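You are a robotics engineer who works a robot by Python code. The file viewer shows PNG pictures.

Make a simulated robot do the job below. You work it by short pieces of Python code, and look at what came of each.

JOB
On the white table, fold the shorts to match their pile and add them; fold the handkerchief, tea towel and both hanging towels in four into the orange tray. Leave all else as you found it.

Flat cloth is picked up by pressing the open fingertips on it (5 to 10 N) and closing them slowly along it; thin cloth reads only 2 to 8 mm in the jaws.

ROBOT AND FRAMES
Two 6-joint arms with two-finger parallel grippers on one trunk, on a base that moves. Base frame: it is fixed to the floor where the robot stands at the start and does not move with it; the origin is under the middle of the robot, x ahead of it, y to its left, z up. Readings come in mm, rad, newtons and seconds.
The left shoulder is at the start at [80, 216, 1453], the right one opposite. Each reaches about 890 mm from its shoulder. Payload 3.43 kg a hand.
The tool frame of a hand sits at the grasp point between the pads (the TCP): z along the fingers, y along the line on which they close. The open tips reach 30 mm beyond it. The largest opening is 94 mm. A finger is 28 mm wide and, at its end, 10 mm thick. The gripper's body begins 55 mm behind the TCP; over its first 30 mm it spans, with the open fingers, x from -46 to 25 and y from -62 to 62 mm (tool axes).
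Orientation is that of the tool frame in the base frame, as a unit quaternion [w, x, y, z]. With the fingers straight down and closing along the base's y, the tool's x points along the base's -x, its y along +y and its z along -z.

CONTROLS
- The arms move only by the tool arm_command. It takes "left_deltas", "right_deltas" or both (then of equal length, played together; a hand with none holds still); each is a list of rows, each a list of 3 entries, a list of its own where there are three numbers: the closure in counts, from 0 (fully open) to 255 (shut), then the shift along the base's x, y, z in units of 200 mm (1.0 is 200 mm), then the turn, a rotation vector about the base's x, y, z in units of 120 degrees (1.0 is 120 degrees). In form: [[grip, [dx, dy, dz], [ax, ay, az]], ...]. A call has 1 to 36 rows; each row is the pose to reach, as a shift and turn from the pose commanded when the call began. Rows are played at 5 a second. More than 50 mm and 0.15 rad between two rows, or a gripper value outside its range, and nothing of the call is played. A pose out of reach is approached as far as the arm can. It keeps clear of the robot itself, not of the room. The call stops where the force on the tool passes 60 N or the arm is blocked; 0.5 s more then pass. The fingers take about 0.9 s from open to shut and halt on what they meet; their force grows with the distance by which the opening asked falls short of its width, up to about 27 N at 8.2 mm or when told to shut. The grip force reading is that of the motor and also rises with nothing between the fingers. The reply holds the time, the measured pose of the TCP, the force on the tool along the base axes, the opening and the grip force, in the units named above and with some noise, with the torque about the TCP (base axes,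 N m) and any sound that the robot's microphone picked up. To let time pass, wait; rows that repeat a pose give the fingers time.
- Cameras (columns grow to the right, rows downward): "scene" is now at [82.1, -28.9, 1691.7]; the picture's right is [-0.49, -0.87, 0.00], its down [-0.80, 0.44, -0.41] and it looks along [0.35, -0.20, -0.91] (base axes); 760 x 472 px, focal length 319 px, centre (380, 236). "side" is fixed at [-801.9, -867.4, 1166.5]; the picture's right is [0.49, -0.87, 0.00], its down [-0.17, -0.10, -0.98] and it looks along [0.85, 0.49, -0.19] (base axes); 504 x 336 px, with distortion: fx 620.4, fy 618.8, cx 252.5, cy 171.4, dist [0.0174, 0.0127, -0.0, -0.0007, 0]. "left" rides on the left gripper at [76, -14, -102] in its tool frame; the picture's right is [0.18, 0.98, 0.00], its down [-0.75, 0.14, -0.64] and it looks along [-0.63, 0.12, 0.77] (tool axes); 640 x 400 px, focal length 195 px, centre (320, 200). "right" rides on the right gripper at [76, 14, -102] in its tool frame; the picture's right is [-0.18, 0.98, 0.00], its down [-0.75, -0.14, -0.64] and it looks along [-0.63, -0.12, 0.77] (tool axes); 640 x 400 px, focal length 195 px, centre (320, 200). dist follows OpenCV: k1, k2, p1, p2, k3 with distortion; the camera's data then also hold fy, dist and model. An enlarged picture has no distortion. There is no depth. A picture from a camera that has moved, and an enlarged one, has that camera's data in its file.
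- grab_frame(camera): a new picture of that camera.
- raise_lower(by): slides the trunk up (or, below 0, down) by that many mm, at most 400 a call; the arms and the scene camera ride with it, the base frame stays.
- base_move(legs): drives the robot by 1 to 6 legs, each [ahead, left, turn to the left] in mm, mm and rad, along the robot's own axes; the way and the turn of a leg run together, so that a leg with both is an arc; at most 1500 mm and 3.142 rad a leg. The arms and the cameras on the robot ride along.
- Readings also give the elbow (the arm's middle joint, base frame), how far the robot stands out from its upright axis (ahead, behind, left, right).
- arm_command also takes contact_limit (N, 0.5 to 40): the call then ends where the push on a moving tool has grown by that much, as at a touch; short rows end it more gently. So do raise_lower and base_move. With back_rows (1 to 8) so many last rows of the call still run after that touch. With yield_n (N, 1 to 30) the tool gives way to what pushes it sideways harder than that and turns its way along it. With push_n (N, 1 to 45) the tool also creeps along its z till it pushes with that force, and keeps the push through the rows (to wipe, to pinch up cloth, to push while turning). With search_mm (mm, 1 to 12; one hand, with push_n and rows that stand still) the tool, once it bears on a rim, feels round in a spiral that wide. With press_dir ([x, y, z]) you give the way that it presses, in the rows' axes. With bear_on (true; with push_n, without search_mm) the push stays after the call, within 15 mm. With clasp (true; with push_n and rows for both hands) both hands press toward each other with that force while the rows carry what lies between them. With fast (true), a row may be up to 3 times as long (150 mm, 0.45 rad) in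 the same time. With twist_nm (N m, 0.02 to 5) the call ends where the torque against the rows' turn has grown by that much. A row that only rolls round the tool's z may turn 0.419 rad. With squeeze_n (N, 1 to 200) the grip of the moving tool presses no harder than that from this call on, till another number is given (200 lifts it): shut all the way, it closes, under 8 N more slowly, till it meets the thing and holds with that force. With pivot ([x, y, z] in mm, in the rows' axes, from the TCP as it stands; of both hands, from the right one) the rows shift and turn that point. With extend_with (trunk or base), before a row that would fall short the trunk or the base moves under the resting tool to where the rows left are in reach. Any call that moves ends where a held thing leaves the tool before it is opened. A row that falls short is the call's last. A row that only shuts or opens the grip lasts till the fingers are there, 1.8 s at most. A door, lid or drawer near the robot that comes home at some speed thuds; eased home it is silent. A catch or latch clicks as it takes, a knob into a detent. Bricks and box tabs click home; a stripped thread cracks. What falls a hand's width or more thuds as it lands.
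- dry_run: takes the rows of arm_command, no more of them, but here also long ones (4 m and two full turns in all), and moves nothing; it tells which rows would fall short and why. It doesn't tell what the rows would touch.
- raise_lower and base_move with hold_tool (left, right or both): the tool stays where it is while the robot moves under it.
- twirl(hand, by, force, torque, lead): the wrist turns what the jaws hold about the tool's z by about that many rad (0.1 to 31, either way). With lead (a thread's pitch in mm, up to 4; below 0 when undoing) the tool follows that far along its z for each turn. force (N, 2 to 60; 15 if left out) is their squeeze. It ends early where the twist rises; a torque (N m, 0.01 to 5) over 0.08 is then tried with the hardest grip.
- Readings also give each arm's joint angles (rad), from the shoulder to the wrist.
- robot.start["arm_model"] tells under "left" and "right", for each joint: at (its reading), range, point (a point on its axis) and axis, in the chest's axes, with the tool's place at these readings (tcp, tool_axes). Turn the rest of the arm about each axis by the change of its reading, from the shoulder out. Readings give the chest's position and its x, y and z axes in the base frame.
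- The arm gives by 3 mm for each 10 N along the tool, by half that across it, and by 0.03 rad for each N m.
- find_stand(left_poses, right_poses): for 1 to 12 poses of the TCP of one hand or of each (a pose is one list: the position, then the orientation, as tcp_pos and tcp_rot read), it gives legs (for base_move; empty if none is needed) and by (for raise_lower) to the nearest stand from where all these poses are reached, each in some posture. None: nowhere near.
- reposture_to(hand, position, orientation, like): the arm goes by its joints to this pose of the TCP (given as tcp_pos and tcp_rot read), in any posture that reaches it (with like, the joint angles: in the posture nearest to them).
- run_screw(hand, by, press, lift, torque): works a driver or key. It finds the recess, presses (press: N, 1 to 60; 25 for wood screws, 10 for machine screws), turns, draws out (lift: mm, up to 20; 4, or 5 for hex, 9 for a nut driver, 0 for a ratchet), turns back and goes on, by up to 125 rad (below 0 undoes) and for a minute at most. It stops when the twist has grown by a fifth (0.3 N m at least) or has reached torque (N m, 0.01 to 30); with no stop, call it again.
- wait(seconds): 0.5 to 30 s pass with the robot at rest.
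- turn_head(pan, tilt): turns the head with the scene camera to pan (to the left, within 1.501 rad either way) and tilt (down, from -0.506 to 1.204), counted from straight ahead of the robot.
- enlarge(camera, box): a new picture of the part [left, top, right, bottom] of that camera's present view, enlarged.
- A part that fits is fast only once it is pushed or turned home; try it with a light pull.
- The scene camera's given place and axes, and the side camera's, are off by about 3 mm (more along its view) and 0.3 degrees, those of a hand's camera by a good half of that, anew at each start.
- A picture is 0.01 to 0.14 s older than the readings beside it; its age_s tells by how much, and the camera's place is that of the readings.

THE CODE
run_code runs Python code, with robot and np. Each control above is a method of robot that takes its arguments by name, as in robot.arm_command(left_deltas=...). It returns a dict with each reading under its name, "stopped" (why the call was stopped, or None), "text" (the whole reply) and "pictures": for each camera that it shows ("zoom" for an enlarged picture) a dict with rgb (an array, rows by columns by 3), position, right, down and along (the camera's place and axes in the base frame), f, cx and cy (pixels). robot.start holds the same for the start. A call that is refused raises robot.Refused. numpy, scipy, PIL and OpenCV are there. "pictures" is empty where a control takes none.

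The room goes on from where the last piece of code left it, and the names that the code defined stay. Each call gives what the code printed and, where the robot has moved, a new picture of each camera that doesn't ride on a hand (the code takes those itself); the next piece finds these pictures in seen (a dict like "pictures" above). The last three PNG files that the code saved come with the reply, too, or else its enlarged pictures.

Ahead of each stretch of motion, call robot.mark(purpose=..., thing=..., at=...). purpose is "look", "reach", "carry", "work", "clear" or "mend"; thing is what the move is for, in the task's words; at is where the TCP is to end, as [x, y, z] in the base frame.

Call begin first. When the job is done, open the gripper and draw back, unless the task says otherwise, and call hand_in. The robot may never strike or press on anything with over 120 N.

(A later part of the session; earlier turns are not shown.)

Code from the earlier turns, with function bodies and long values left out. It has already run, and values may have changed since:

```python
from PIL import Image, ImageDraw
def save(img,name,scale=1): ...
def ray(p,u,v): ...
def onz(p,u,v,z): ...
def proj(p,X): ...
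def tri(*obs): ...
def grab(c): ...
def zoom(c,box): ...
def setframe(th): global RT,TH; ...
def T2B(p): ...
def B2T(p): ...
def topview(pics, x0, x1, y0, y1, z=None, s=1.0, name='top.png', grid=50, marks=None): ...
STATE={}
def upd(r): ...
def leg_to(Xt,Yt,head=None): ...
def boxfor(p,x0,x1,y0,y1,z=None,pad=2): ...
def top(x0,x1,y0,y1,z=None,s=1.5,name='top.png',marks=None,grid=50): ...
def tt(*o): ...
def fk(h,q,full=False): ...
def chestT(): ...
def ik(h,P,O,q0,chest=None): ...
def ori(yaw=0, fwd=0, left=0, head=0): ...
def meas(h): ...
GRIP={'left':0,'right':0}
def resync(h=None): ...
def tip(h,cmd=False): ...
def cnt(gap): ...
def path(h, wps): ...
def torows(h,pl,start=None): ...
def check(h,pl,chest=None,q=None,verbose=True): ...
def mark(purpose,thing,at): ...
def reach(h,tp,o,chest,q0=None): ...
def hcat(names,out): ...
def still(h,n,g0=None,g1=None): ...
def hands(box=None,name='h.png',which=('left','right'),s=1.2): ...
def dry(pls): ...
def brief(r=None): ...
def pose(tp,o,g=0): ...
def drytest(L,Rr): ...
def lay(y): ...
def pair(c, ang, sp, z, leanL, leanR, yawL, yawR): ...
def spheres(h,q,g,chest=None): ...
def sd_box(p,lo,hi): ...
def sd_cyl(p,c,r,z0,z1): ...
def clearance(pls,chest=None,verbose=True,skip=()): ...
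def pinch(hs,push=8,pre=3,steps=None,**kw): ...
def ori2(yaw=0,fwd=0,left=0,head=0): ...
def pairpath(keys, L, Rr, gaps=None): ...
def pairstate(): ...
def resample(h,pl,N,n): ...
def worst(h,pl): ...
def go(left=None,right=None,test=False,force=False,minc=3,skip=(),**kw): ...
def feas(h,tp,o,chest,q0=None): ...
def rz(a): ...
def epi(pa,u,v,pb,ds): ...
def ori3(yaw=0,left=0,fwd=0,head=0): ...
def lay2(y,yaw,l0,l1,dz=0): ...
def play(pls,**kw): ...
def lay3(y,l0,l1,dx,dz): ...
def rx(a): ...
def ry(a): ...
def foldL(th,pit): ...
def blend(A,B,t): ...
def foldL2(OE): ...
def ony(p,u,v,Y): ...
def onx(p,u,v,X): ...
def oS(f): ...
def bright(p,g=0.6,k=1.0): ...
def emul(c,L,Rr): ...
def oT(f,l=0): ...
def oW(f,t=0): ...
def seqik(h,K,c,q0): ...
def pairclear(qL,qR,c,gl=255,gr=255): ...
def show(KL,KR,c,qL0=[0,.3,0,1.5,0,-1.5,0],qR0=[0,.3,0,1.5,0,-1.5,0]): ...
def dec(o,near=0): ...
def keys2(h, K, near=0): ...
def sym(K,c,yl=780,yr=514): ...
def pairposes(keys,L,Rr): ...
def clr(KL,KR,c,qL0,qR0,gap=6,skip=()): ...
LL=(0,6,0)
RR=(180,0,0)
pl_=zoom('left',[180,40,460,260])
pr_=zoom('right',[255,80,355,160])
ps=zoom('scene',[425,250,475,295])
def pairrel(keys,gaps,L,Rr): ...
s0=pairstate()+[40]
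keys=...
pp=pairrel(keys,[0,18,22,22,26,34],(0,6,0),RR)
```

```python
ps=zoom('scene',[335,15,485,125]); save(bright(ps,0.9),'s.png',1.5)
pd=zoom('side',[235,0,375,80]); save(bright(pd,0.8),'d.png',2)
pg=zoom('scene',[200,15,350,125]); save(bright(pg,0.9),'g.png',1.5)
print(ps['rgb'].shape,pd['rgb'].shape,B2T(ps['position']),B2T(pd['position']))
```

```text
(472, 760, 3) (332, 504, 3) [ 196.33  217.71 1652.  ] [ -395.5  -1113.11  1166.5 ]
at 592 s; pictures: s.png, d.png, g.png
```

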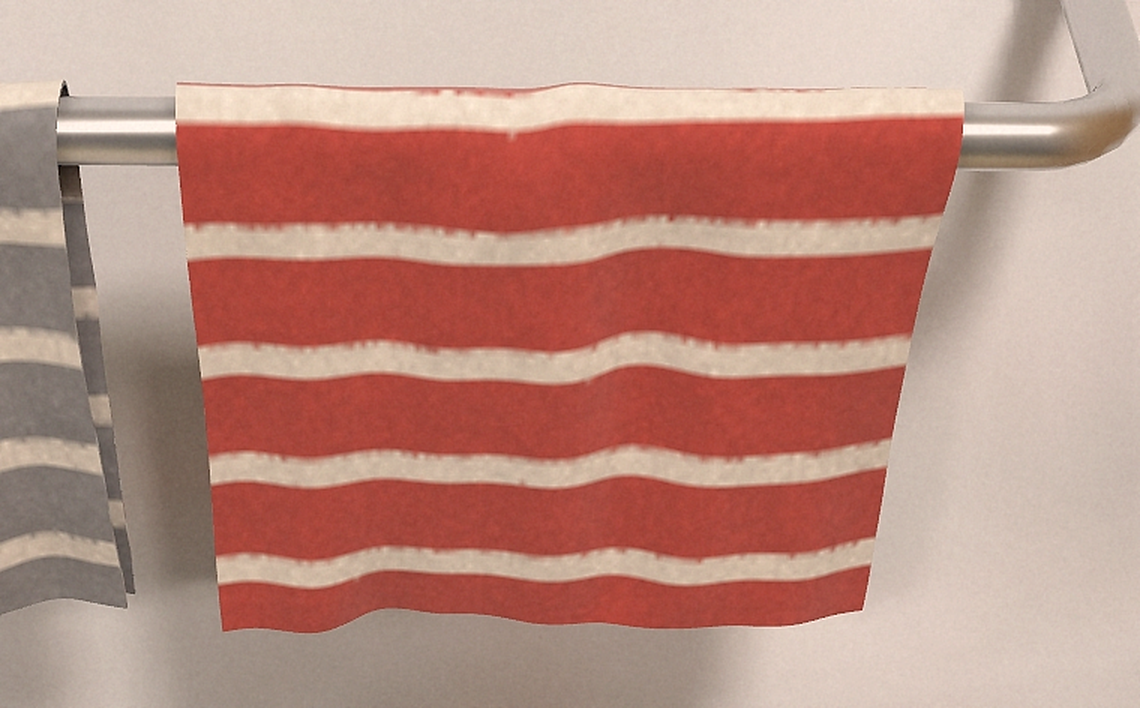

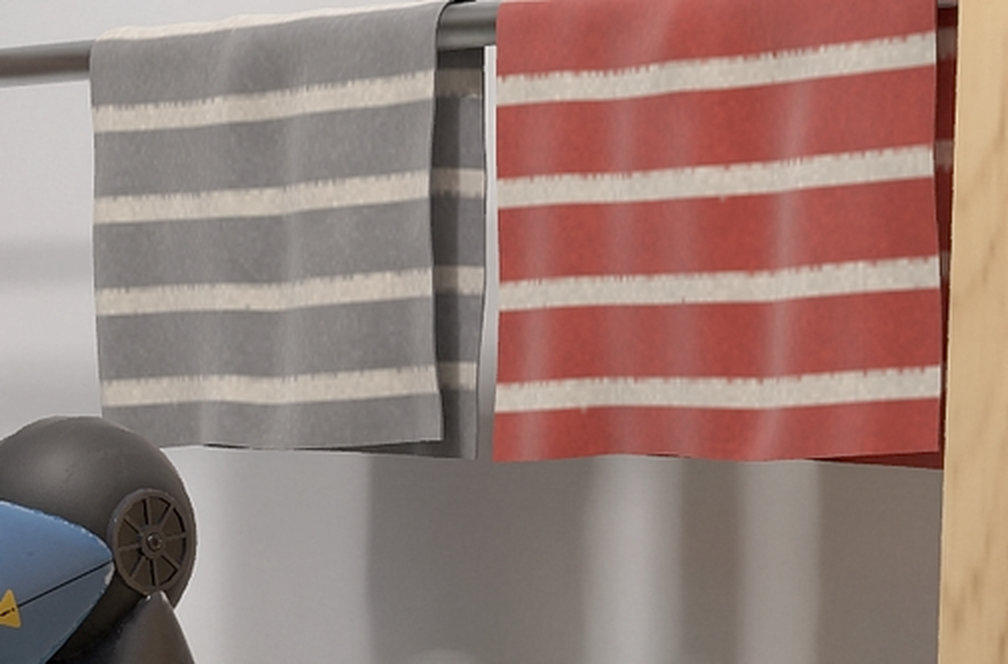

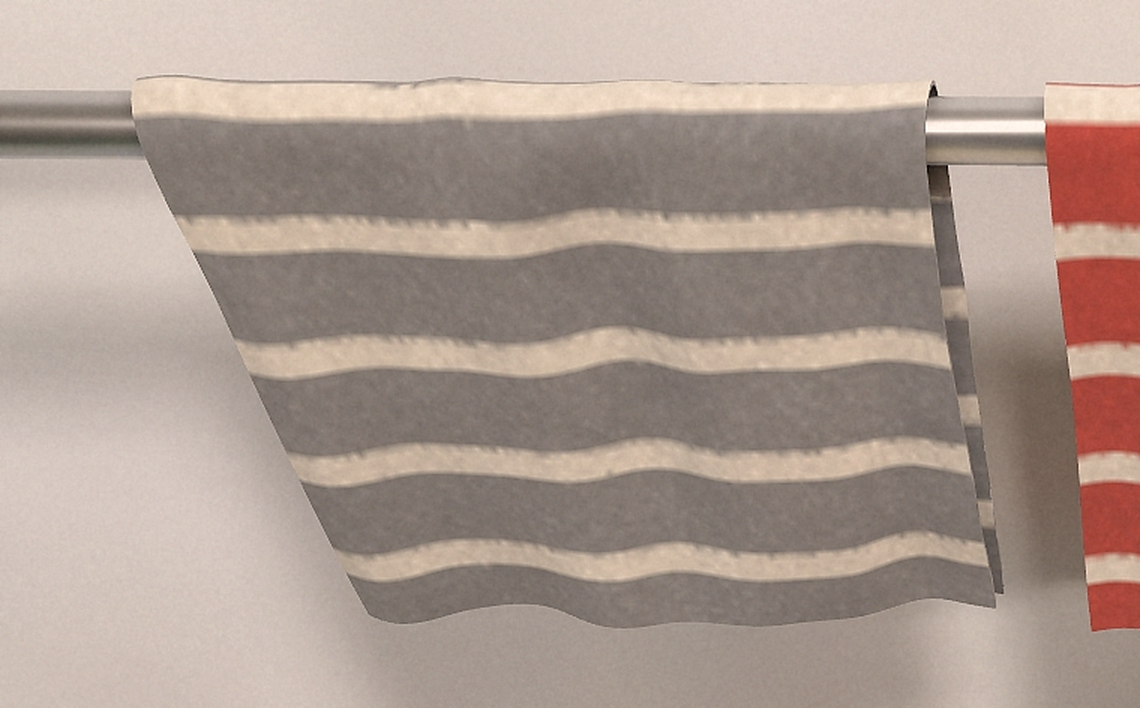

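```python
S=lambda u,v:(ps,u/1.5,v/1.5); D_=lambda u,v:(pd,u/2,v/2); G_=lambda u,v:(pg,u/1.5,v/1.5)
print('red front-left bottom',tt(S(223,631),D_(494,461)))
print('red front-right bottom',tt(S(863,610),D_(938,452)))
print('grey front-right bottom',tt(S(127,608),D_(442,440)))
print('grey back-right bottom',tt(S(134,594),D_(476,459)))
print('red stripe1 left lower',tt(S(188,262),D_(497,106)),' right',tt(S(933,247),D_(935,63)))
print('grey stripe1 left lower',tt(G_(192,250),D_(94,133)),' right',tt(G_(933,247),D_(434,95)))
# rail axis: plane through scene camera and the silhouette mid line; same for side
def ray(p,u,v):
    d=np.array(p['along'])+np.array(p['right'])*(u-p['cx'])/p['f']+np.array(p['down'])*(v-p['cy'])/p['f']
    return B2T(p['position']),B2T(d/np.linalg.norm(d))
for (a,b) in ((G_(10,124),D_(10,64)),(S(120,131),D_(470,27))):
    o1,d1=ray(*a); o2,d2=ray(*b)
    A=np.array([[d1[0],-d2[0]],[d1[2],-d2[2]]]); t=np.linalg.solve(A,(o2-o1)[[0,2]]); print('rail',o1+t[0]*d1,o2+t[1]*d2)
o1,d1=ray(*S(120,97)); o2,d2=ray(*S(120,165)); print('dia',np.arccos(d1@d2)*750)
print('edges',[B2T(onx(*x,852)) if False else None for x in ()])
for nm,x in (('red L',S(176,115)),('red R',S(964,118)),('grey R',G_(926,115)),('grey L',G_(133,108))):
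    o1,d1=ray(*x); print(nm,o1+d1*(848-o1[0])/d1[0])
for zc in (1407,1450,1508):
    for bx in (100,130,160):
        c=np.array([bx+1.5,200,zc]); out=[]
        for lam in (10,15,20,25,30,35,40,45,50):
            ok=True
            for h,Y,yw in (('left',255,-90),('right',55,90)):
                o=ori2(yw,lam,0)
                for back in (0,45):
                    tp=np.array([857,Y,1297])+o[:,2]*(15-back)
                    q,e1,e2=reach(h,tp,o,c,[0,.8,0,1.7,0,-1.8,0])
                    if e1>1 or e2>.01 or abs(q[5])>1.97: ok=False
            if ok: out.append(lam)
        print(zc,bx,out)
```

```text
red front-left bottom (array([ 843.51,  274.45, 1125.13]), [1.1, 1.1])
red front-right bottom (array([ 845.53,   33.21, 1132.53]), [1.0, 1.0])
grey front-right bottom (array([ 846.48,  310.18, 1133.1 ]), [1.1, 1.1])
grey back-right bottom (array([ 864.65,  309.38, 1125.06]), [1.2, 1.2])
red stripe1 left lower (array([ 844.43,  276.63, 1266.12]), [0.9, 0.9])  right (array([ 844.1 ,   39.65, 1270.9 ]), [0.9, 0.9])
grey stripe1 left lower (array([ 849.25,  553.91, 1266.84]), [0.3, 0.3])  right (array([ 843.84,  315.19, 1271.81]), [1.3, 1.3])
rail [ 856.74  596.51 1301.26] [ 856.74  628.73 1301.26]
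rail [ 855.35  295.75 1299.63] [ 855.35  305.22 1299.63]
dia 17.730373121390365
edges []
red L [ 848.    277.44 1308.19]
red R [ 848.     38.76 1307.08]
grey R [ 848.    313.37 1308.23]
grey L [ 848.    552.05 1310.48]
1407 100 [40, 45, 50]
1407 130 [45, 50]
1407 160 [50]
1450 100 [35, 40, 45, 50]
1450 130 [40, 45, 50]
1450 160 [45, 50]
1508 100 [20, 25, 30, 35, 40, 45, 50]
1508 130 [30, 35, 40, 45, 50]
1508 160 [40, 45, 50]
at 592 s; pictures: none, as the robot has not moved
```

```python
RAIL=np.array([856.,1300.])
def railtip(Y,lam,depth):
    o=ori2(0,lam,0); return np.array([RAIL[0],Y,RAIL[1]])+o[:,2]*depth
c=chestT()+[0,0,100]
for lam in (18,20,22,25):
    keys=[(470,95,982,90,160,8),(560,115,1075,90,175,32),(680,140,1235,90,190,46),(780,155,1355,90,198,38),(*railtip(158,lam+3,-45),90,198,lam+3),(*railtip(158,lam,10),90,198,lam),(*railtip(158,lam,-25),90,198,lam+2)]
    KL,KR=pairposes(keys,(0,0,0),(180,0,0))
    if lam==22: clr(KL,KR,c,[-.7,0,0,1.9,0,-1.7,-.8],[0,-.2,0,2.1,0,-1.7,-1.5],gap=50)
    print(lam,emul(c,KL,KR))
print(STATE['trunk travel'] if 'trunk travel' in STATE else [k for k in STATE if 'trunk' in k],[ (k,STATE[k]) for k in STATE if 'trunk' in k])
```

```text
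18 right hand would fall short: row 5 (row 5: joint 5 at its end (1 is at the shoulder); short by 54.0 mm and 0.244 rad; another posture of the arm reaches the last pose; with extend_with the robot looks for a place from which the rows are in reach)
20 every row is in reach
[470. 175. 982.] L [-0.79  0.04  1.86 -0.1  -1.8  -0.81] 0 0.00 R [-0.05 -0.25  2.15 -0.01 -1.76 -1.52] 0 0.00 arms 66 {}
[ 560.  202. 1075.] L [-0.74  0.04  2.06 -0.36 -1.66 -0.95] 0 0.00 R [-0.1  -0.2   2.3  -0.05 -1.55 -1.49] 0 0.00 arms 81 {}
[ 680.  235. 1235.] L [-0.54  0.34  2.11 -0.38 -1.71 -1.23] 0 0.00 R [-0.13  0.23  2.29 -0.09 -1.72 -1.5 ] 0 0.00 arms 96 {}
[ 780.  254. 1355.] L [-0.38  0.83  1.76 -0.25 -1.95 -1.36] 0 0.00 R [-0.12  0.77  1.9  -0.08 -1.99 -1.51] 0 0.02 arms 104 {}
[ 837.  257. 1341.] L [-0.31  1.05  1.3  -0.14 -1.92 -1.34] 0 0.00 R [-0.1   0.99  1.43 -0.05 -1.99 -1.5 ] 0 0.00 arms 104 {}
[ 860.  257. 1291.] L [-0.29  1.06  1.11 -0.11 -1.8  -1.33] 0 0.00 R [-0.1   0.99  1.25 -0.04 -1.86 -1.49] 0 0.00 arms 104 {'l:rail': (12, 6), 'r:rail': (12, 6)}
[ 847.  257. 1323.] L [-0.3   1.05  1.23 -0.13 -1.88 -1.33] 0 0.00 R [-0.1   0.99  1.37 -0.04 -1.94 -1.5 ] 0 0.00 arms 104 {'l:rail': (26, 6), 'r:rail': (26, 6)}
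22 every row is in reach
25 every row is in reach
['trunk travel left (down, up)'] [('trunk travel left (down, up)', [-738.0, 102.0])]
at 592 s; pictures: scene, side
```

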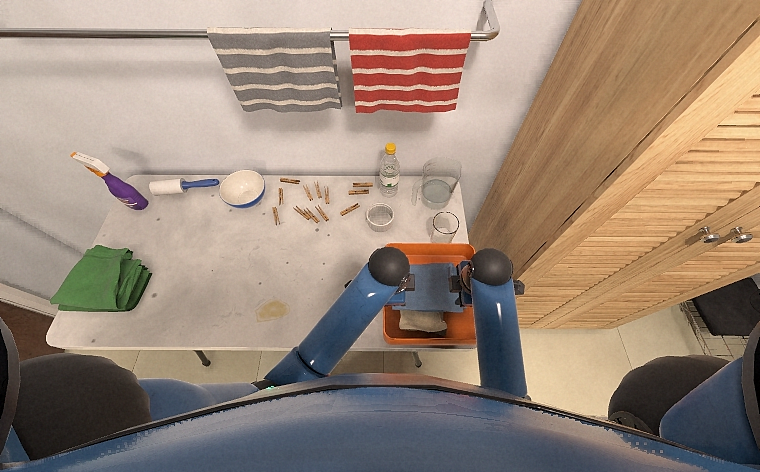

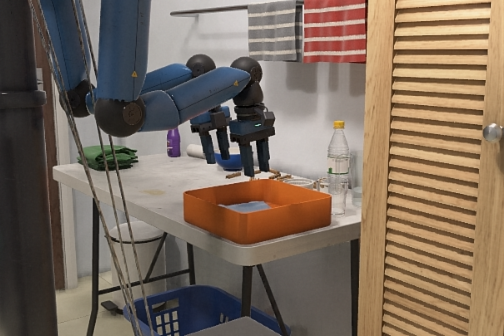

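```python
mark('reach','red hanging towel',[849,257,1319])
r=upd(robot.raise_lower(by=100)); resync(); brief(r)
def side2(keys):
    # keys: (rows,X,Yc,z,spacing,tilt,gap) with the hands side by side, cameras outward
    L=[(n,[x,y+sp/2,z],ori2(-90,lam,0),g) for n,x,y,z,sp,lam,g in keys]
    Rr=[(n,[x,y-sp/2,z],ori2(90,lam,0),g) for n,x,y,z,sp,lam,g in keys]
    return dict(left=L,right=Rr)
pre=railtip(158,28,-45)
K=side2([(4,560,115,1075,175,32,42),(5,680,140,1235,190,48,50),(4,775,155,1350,198,42,54),(4,pre[0],158,pre[2],198,28,54)])
r=go(**K)
o=hands([170,20,470,260],'h.png')
```

```text
t 594.0 stopped None | base [ 97.64 217.75] dh -0.000 chest z 1506.7
   left tip [470.4  174.81 984.97] F [-0.85 -0.8  -2.  ] gap 34.1 gf 0.0 q [-0.74, -0.0, 0.0, 1.92, -0.02, -1.74, -0.84]
   right tip [469.81  15.03 979.09] F [ 2.25 -1.43 -0.5 ] gap 33.8 gf 0.1 q [-0.05, -0.26, 0.0, 2.15, -0.0, -1.75, -1.53]
left rows 17 step 47 mm 0.107 rad, joint step 0.13 bad [] q end [-0.31, 1.01, 0.0, 1.37, -0.15, -1.9, -1.34]
right rows 17 step 46 mm 0.105 rad, joint step 0.15 bad [] q end [-0.1, 0.95, 0.0, 1.5, -0.05, -1.96, -1.5]
clearance (mm,row,part) {'arms': (78, 0, 3, 3)}
t 598.0 stopped None | base [ 97.64 217.75] dh -0.000 chest z 1506.7
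   left tip [ 834.37  257.34 1339.96] F [ 0.35  0.7  -1.7 ] gap 54.0 gf 0.1 q [-0.31, 1.0, 0.0, 1.38, -0.16, -1.91, -1.34]
   right tip [ 834.88   58.99 1339.97] F [ 0.84 -0.95 -1.8 ] gap 54.0 gf 0.1 q [-0.1, 0.95, 0.0, 1.5, -0.05, -1.96, -1.49]
at 598 s; pictures: scene, side, h.png
```

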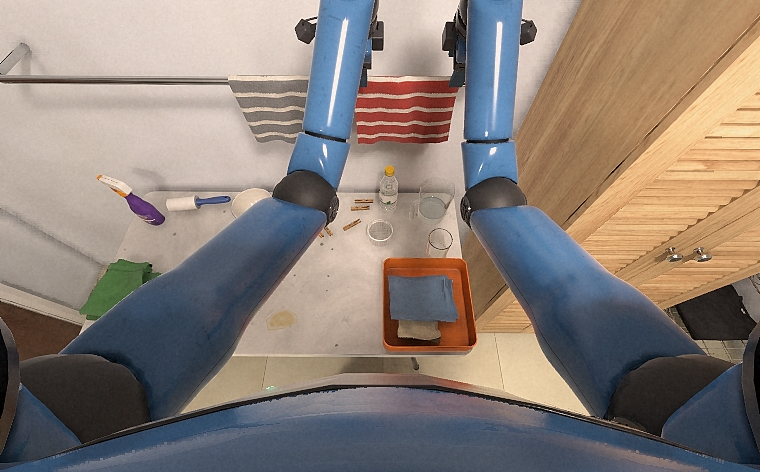

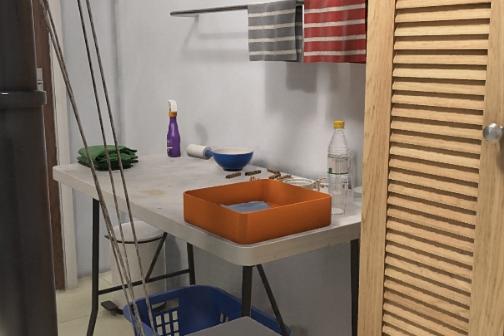

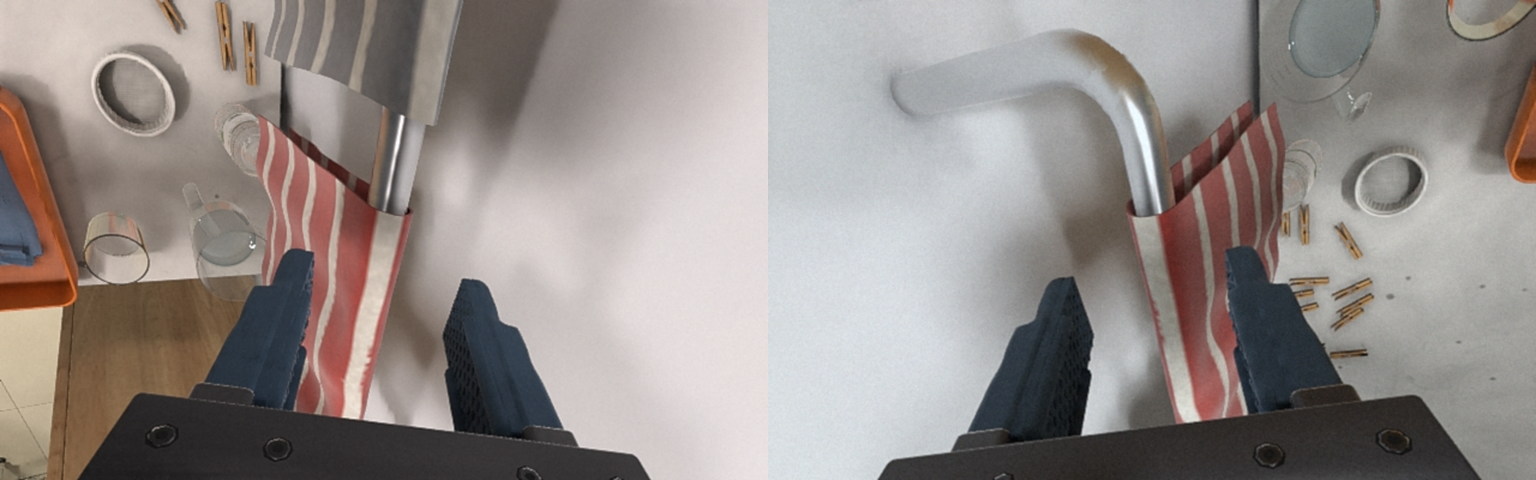

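```python
pl_=zoom('left',[310,60,390,140]); save(pl_,'l.png',1.2)
pr_=zoom('right',[275,60,355,140]); save(pr_,'r.png',1.2); hcat(['l.png','r.png'],'h.png')
def drawrail(p,name,sc):
    im=Image.fromarray(p['rgb']).resize((int(p['rgb'].shape[1]*sc),int(p['rgb'].shape[0]*sc)),Image.LANCZOS)
    from PIL import ImageDraw
    d=ImageDraw.Draw(im); c=B2T(p['position']); v=RAIL-c[[0,2]]; n=np.array([-v[1],v[0]])/np.linalg.norm(v)
    for s_,col in ((-9,'lime'),(0,'yellow'),(9,'lime')):
        P=[[RAIL[0]+s_*n[0],Y,RAIL[1]+s_*n[1]] for Y in np.linspace(c[1]-120,c[1]+120,30)]
        uv=proj(p,T2B(P))*sc; d.line([tuple(x) for x in uv],fill=col,width=1)
    im.save(name)
drawrail(pl_,'l.png',1.2); drawrail(pr_,'r.png',1.2); hcat(['l.png','r.png'],'h.png')
ps=zoom('scene',[150,55,250,105]); drawrail(ps,'s.png',1.2)
im=Image.open('s.png')
uv=proj(ps,T2B([[856,Y,1300] for Y in (600,700)])); print(uv*1.2)
```

```text
[[544.84 295.34]
 [139.58 295.8 ]]
at 598 s; pictures: h.png, s.png
```

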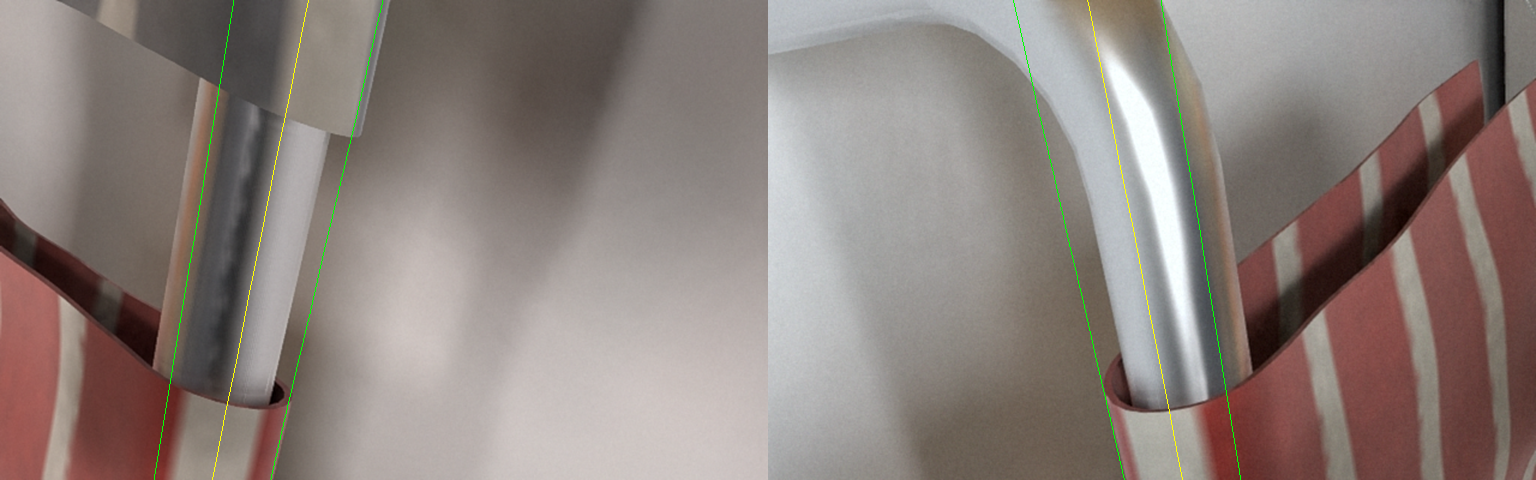

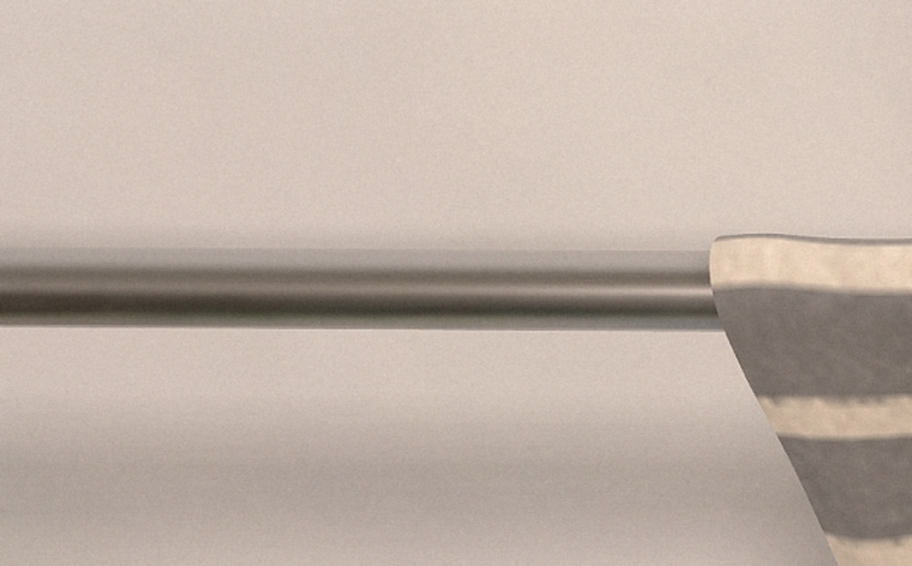

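```python
RAIL=np.array([853.6,1299.4])
a=railtip(158,24,-15); b=railtip(158,22,11)
K=side2([(3,a[0],158,a[2],198,24,50),(3,b[0],158,b[2],198,22,40)])
r=go(**K,skip=('rail',))
pls={h:still(h,1,255,255)+still(h,3,255,255) for h in ('left','right')}
r=play(pls,squeeze_n=8); brief(r)
o=hands([220,80,420,240],'h.png')
```

```text
left rows 6 step 10 mm 0.022 rad, joint step 0.05 bad [] q end [-0.29, 1.05, 0.0, 1.12, -0.11, -1.8, -1.33]
right rows 6 step 10 mm 0.025 rad, joint step 0.05 bad [] q end [-0.1, 0.98, 0.0, 1.27, -0.04, -1.87, -1.49]
clearance (mm,row,part) {'arms': (104, 5, 3, 3)}
t 600.3 stopped None | base [ 97.64 217.75] dh -0.000 chest z 1506.7
   left tip [ 858.3   257.39 1289.04] F [ 1.58 -0.63  2.  ] gap 40.1 gf 0.0 q [-0.29, 1.04, 0.0, 1.13, -0.11, -1.8, -1.32]
   right tip [ 857.32   59.43 1289.87] F [ 1.   -1.31 -1.9 ] gap 39.8 gf 0.1 q [-0.1, 0.98, 0.0, 1.27, -0.03, -1.87, -1.5]
t 603.6 stopped None | base [ 97.64 217.75] dh -0.000 chest z 1506.7
   left tip [ 858.2   257.12 1290.14] F [ 0.35 -0.07  1.1 ] gap 20.9 gf 7.9 q [-0.29, 1.04, 0.0, 1.13, -0.11, -1.8, -1.32]
   right tip [ 856.86   59.24 1290.47] F [ 1.59 -0.41  1.3 ] gap 21.1 gf 4.7 q [-0.1, 0.98, 0.0, 1.27, -0.03, -1.87, -1.5]
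at 604 s; pictures: scene, side, h.png
```

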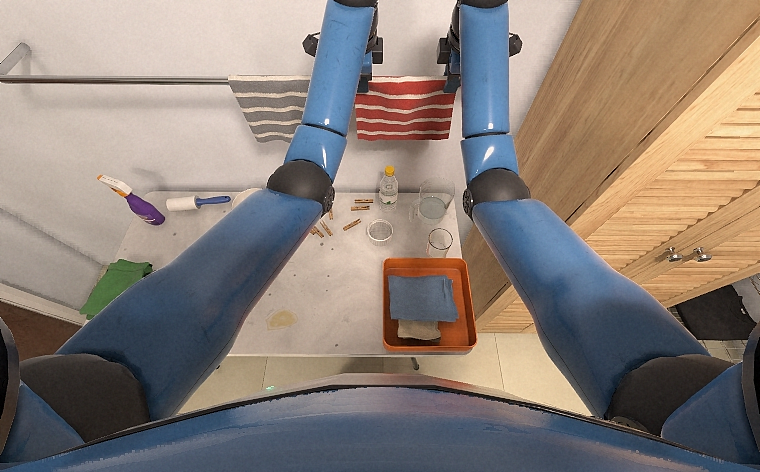

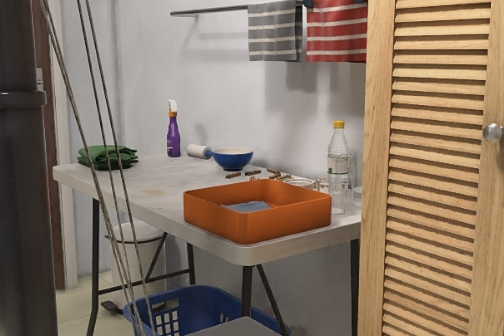

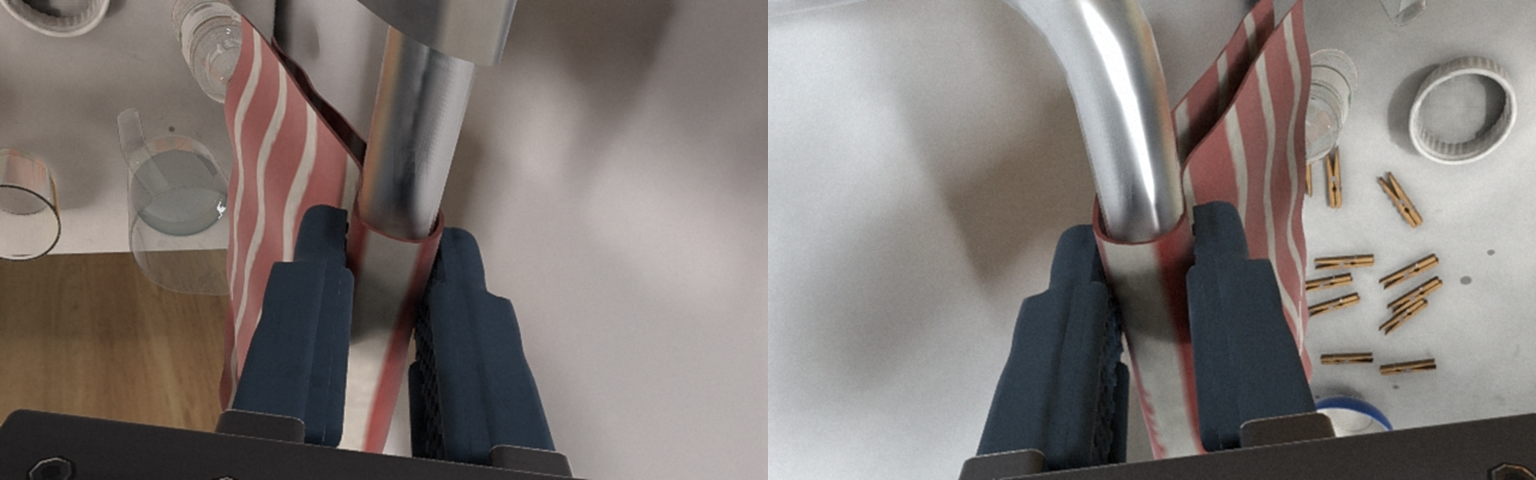

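```python
mark('carry','red hanging towel',[836,257,1345])
b=railtip(158,23,-18)
K=side2([(10,b[0],158,b[2],198,23,None)])
r=go(**K,skip=('rail',))
o=hands([220,80,420,240],'h.png')
```

```text
left rows 10 step 3 mm 0.001 rad, joint step 0.01 bad [] q end [-0.3, 1.05, 0.0, 1.21, -0.12, -1.87, -1.33]
right rows 10 step 3 mm 0.002 rad, joint step 0.01 bad [] q end [-0.1, 0.99, 0.0, 1.35, -0.04, -1.94, -1.5]
clearance (mm,row,part) {'arms': (104, 9, 3, 3)}
t 605.8 stopped stopped in row 9 (left hand): the held thing left the tool; the commanded pose is now the measured one | base [ 97.64 217.75] dh -0.000 chest z 1506.7
   left tip [ 848.94  256.7  1312.21] F [ 0.47 -0.34 -2.1 ] gap 10.8 gf 0.1 q [-0.3, 1.06, 0.0, 1.19, -0.12, -1.86, -1.33]
   right tip [ 847.9    59.33 1311.59] F [ 0.54  0.77 -2.6 ] gap 10.1 gf 0.0 q [-0.1, 0.99, 0.0, 1.34, -0.04, -1.92, -1.49]
   > stopped in row 9 (left hand): the held thing left the tool; the commanded pose is now the measured one
at 606 s; pictures: scene, side, h.png
```

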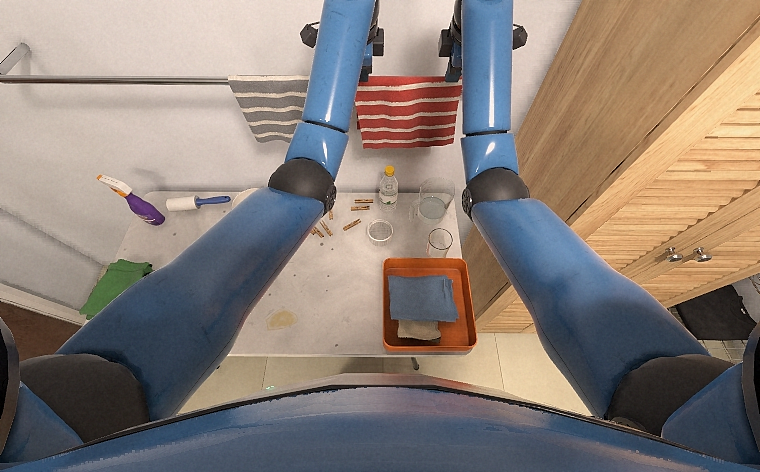

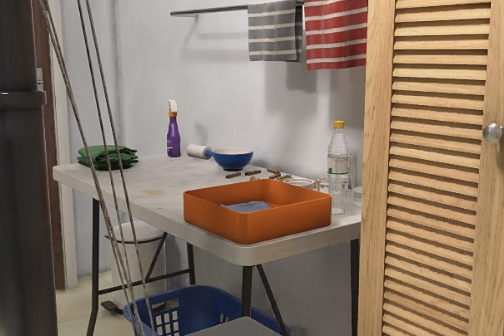

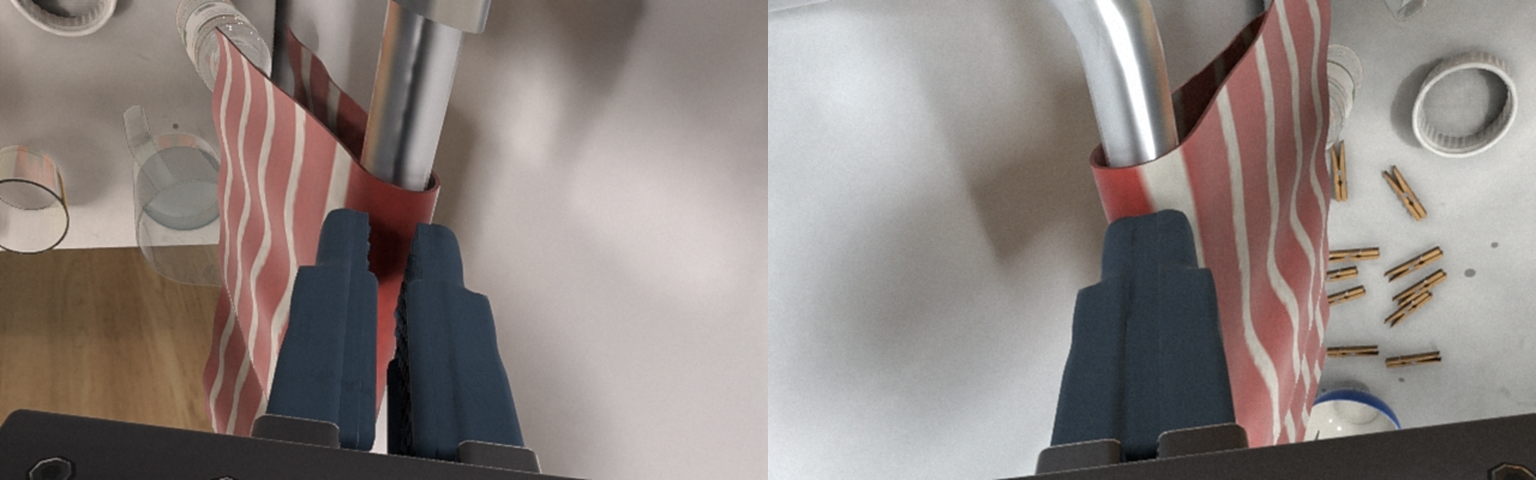

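```python
ps=zoom('scene',[340,60,480,160]); save(bright(ps,0.9),'s.png',1.5)
pd=zoom('side',[235,0,375,80]); save(bright(pd,0.8),'d.png',2)
pl_=zoom('left',[230,60,390,200]); save(bright(pl_,0.8),'l.png',1.3)
pr_=zoom('right',[260,50,420,190]); save(bright(pr_,0.8),'r.png',1.3); hcat(['l.png','r.png'],'h.png')
```

```text
at 607 s; pictures: s.png, d.png, h.png
```

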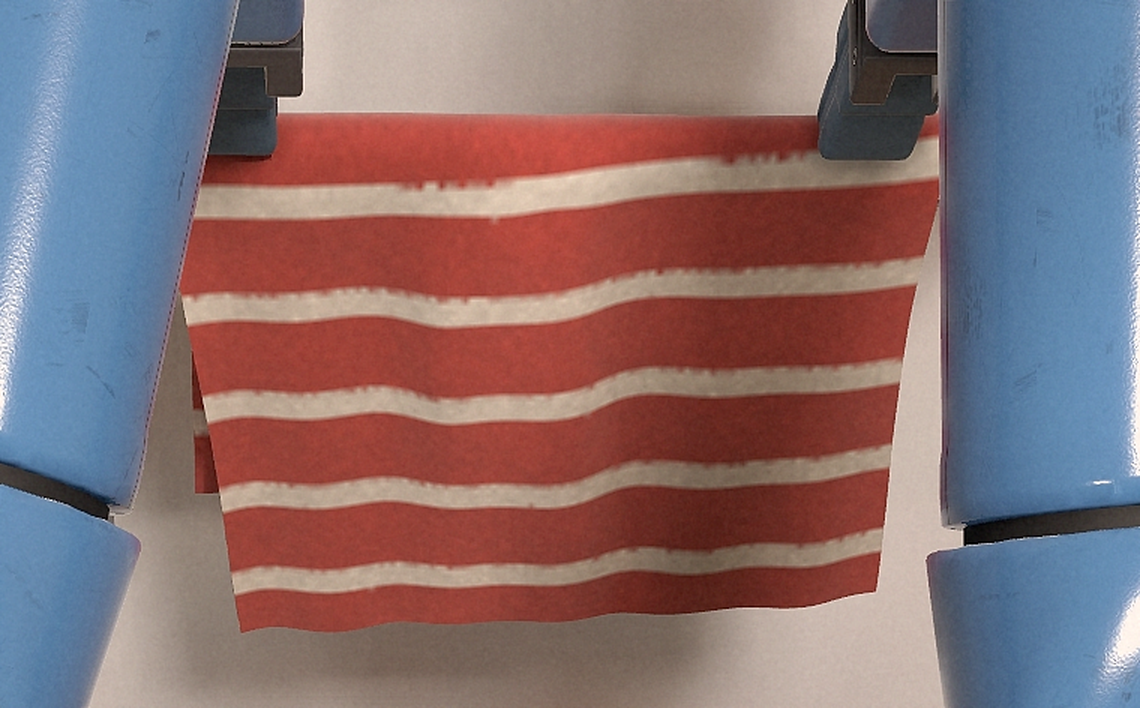

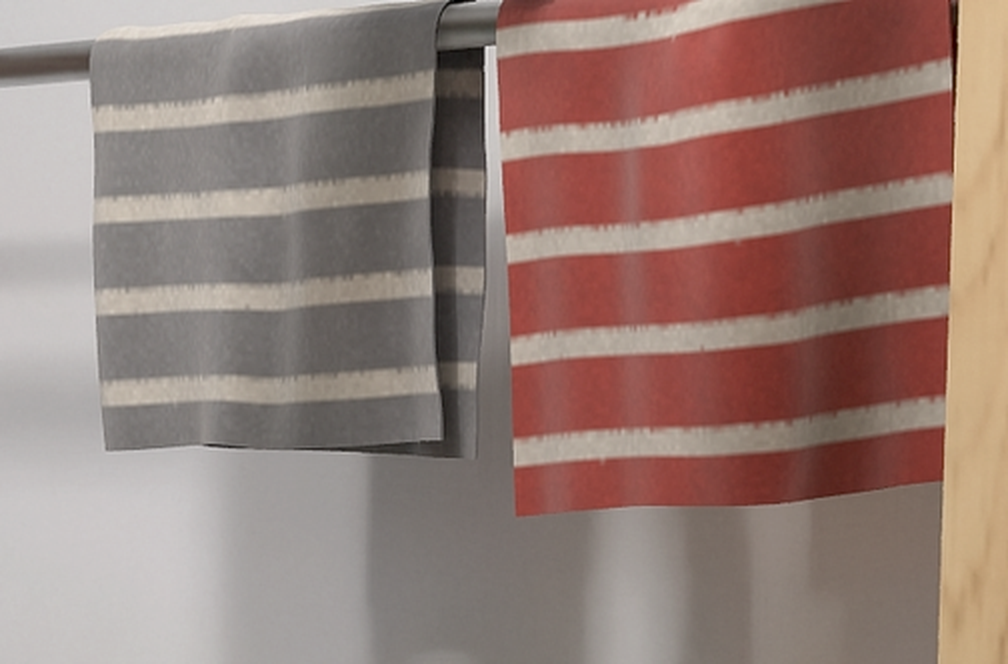

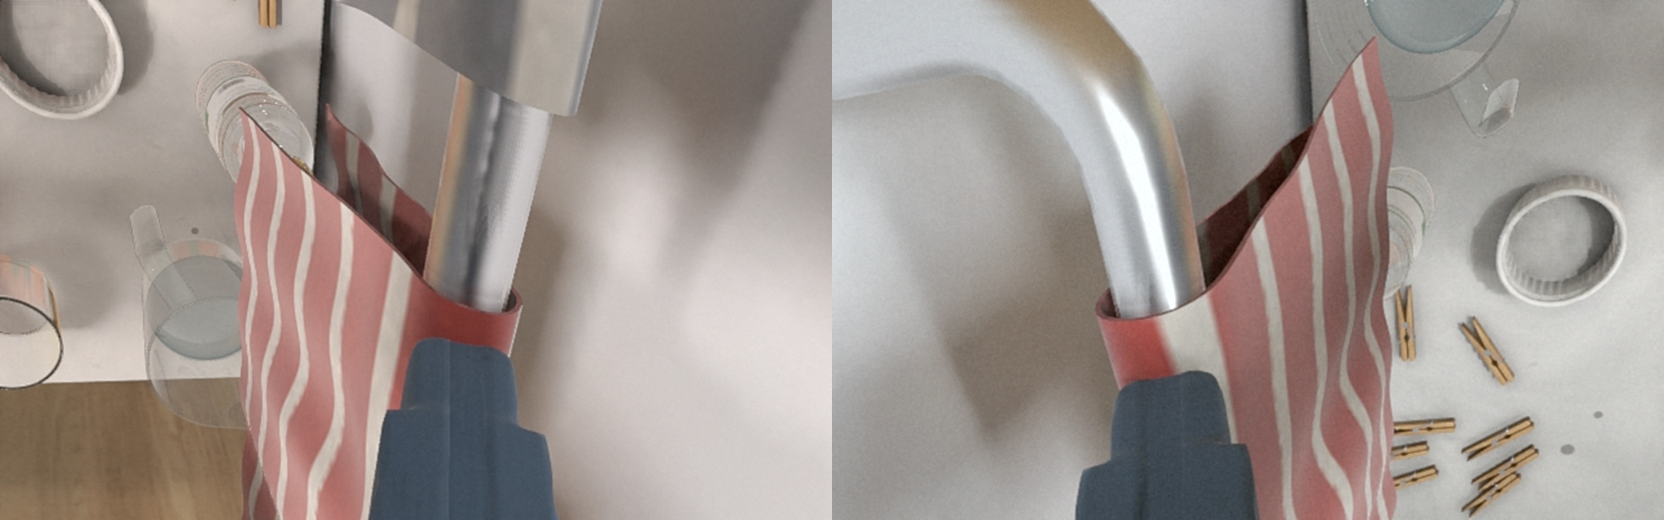

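```python
def rt(h,Y,lam,depth,lat=0):
    l=np.radians(lam); lat=lat+{'left':0.8,'right':-0.3}[h]
    return np.array([RAIL[0]+depth*np.sin(l)+lat*np.cos(l),Y,RAIL[1]-depth*np.cos(l)+lat*np.sin(l)])
oL=ori2(-90,22,0); oR=ori2(90,22,0)
KL=[(4,rt('left',257,23,-16),ori2(-90,23,0),40),(3,rt('left',257,22,-3,-5),oL,40),(2,rt('left',257,22,-1,-11),oL,40),(7,rt('left',257,22,23,-11),oL,40)]
KR=[(4,rt('right',59,23,-16),ori2(90,23,0),40),(7,rt('right',59,22,12,-4),oR,40),(2,rt('right',59,22,14,-11),oR,40),(3,rt('right',59,22,22,-11),oR,40)]
mark('mend','red hanging towel',rt('left',257,22,-7,-11))
r=go(left=KL,right=KR,skip=('rail',),squeeze_n=200)
pd=zoom('side',[235,0,375,80]); save(bright(pd,0.8),'d.png',2)
o=hands([220,60,420,240],'h.png')
```

```text
left rows 16 step 6 mm 0.006 rad, joint step 0.02 bad [] q end [-0.29, 1.01, 0.0, 1.15, -0.11, -1.79, -1.32]
right rows 16 step 5 mm 0.002 rad, joint step 0.02 bad [] q end [-0.1, 0.94, 0.0, 1.3, -0.04, -1.86, -1.49]
clearance (mm,row,part) {'arms': (103, 0, 3, 3)}
t 610.8 stopped None | base [ 97.64 217.75] dh -0.000 chest z 1506.7
   left tip [ 854.15  256.51 1275.62] F [2.39 0.26 4.7 ] gap 41.0 gf 1.9 q [-0.29, 1.01, 0.0, 1.15, -0.12, -1.79, -1.32]
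   right tip [ 852.99   58.76 1275.89] F [5.53 0.3  3.5 ] gap 41.5 gf 2.3 q [-0.1, 0.95, 0.0, 1.3, -0.04, -1.86, -1.49]
at 612 s; pictures: scene, side, d.png, h.png
```

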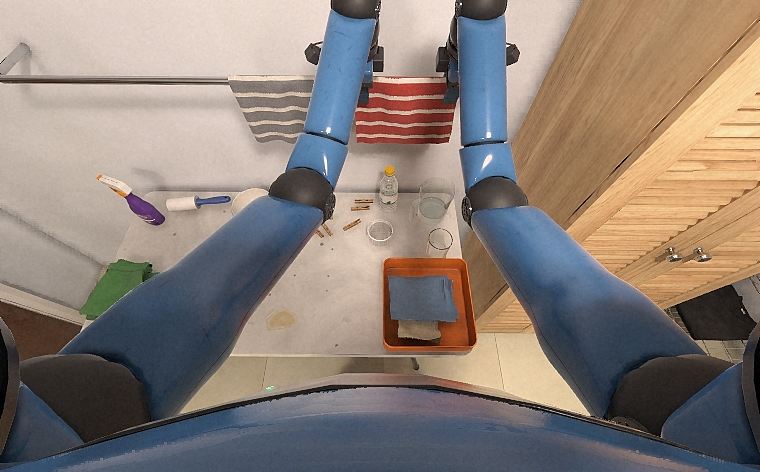

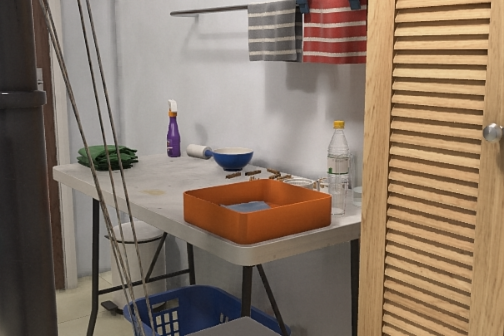

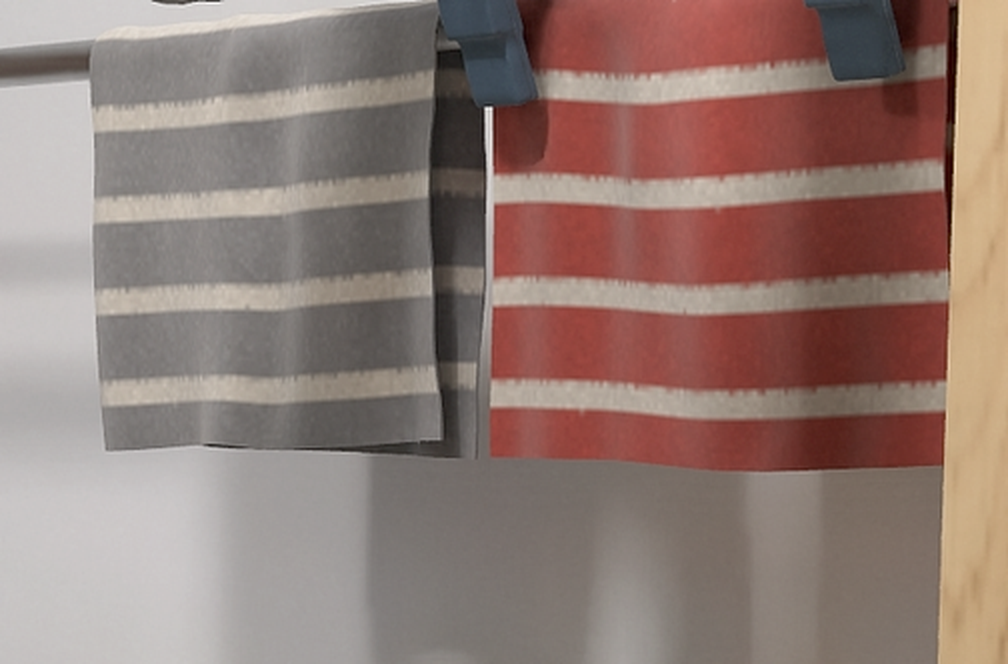

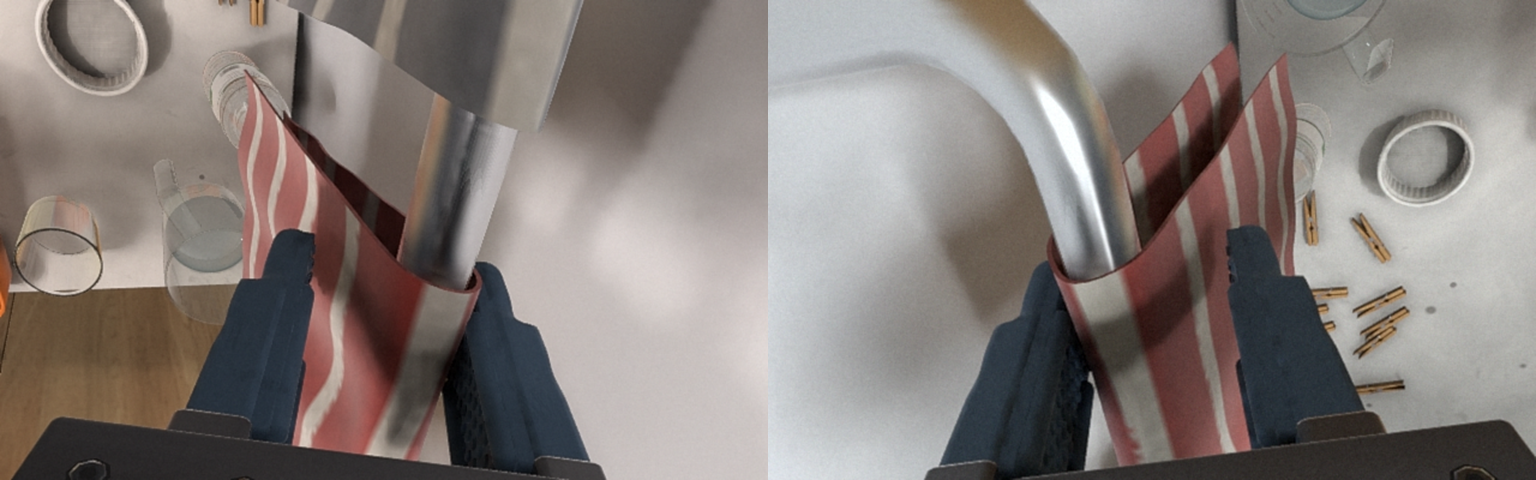

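```python
mark('reach','red hanging towel',rt('left',257,22,-16))
KL=[(2,rt('left',257,22,22.5,-4),oL,40),(2,rt('left',257,22,14,0),oL,30)]
KR=[(2,rt('right',59,22,21.5,-4),oR,40),(2,rt('right',59,22,14,0),oR,30)]
pls={'left':path('left',KL),'right':path('right',KR)}
for h in pls: pls[h]+= [(pls[h][-1][0],pls[h][-1][1],255)]*2
r=play(pls); brief(r)
mark('carry','red hanging towel',rt('left',257,22,-36))
KL=[(5,rt('left',257,22,2),oL,None),(7,rt('left',257,22,-6),oL,None),(2,None,None,None)]
KR=[(5,rt('right',59,22,2),oR,None),(7,rt('right',59,22,-6),oR,None),(2,None,None,None)]
r=go(left=KL,right=KR,skip=('rail',))
o=hands([220,80,420,240],'h.png')
```

```text
t 613.8 stopped None | base [ 97.73 217.79] dh -0.000 chest z 1506.7
   left tip [ 860.03  257.22 1285.5 ] F [ 1.18 -0.47  2.  ] gap 20.4 gf 27.1 q [-0.29, 1.04, 0.0, 1.12, -0.11, -1.79, -1.33]
   right tip [ 859.13   59.21 1285.08] F [2.17 1.04 2.6 ] gap 20.2 gf 27.2 q [-0.1, 0.98, 0.0, 1.26, -0.04, -1.86, -1.49]
left rows 14 step 3 mm 0.001 rad, joint step 0.01 bad [] q end [-0.29, 1.06, 0.0, 1.16, -0.11, -1.85, -1.33]
right rows 14 step 3 mm 0.000 rad, joint step 0.01 bad [] q end [-0.1, 0.99, 0.0, 1.31, -0.04, -1.92, -1.49]
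clearance (mm,row,part) {'arms': (104, 0, 3, 3)}
t 617.6 stopped None | base [ 97.73 217.79] dh -0.000 chest z 1506.8
   left tip [ 848.29  256.55 1308.92] F [-1.64 -1.25  4.2 ] gap 6.2 gf 27.1 q [-0.29, 1.06, 0.0, 1.17, -0.11, -1.86, -1.32]
   right tip [ 847.94   58.92 1310.16] F [-0.51 -0.33  3.9 ] gap 6.0 gf 26.9 q [-0.1, 0.99, 0.0, 1.31, -0.04, -1.92, -1.5]
at 618 s; pictures: scene, side, h.png
```

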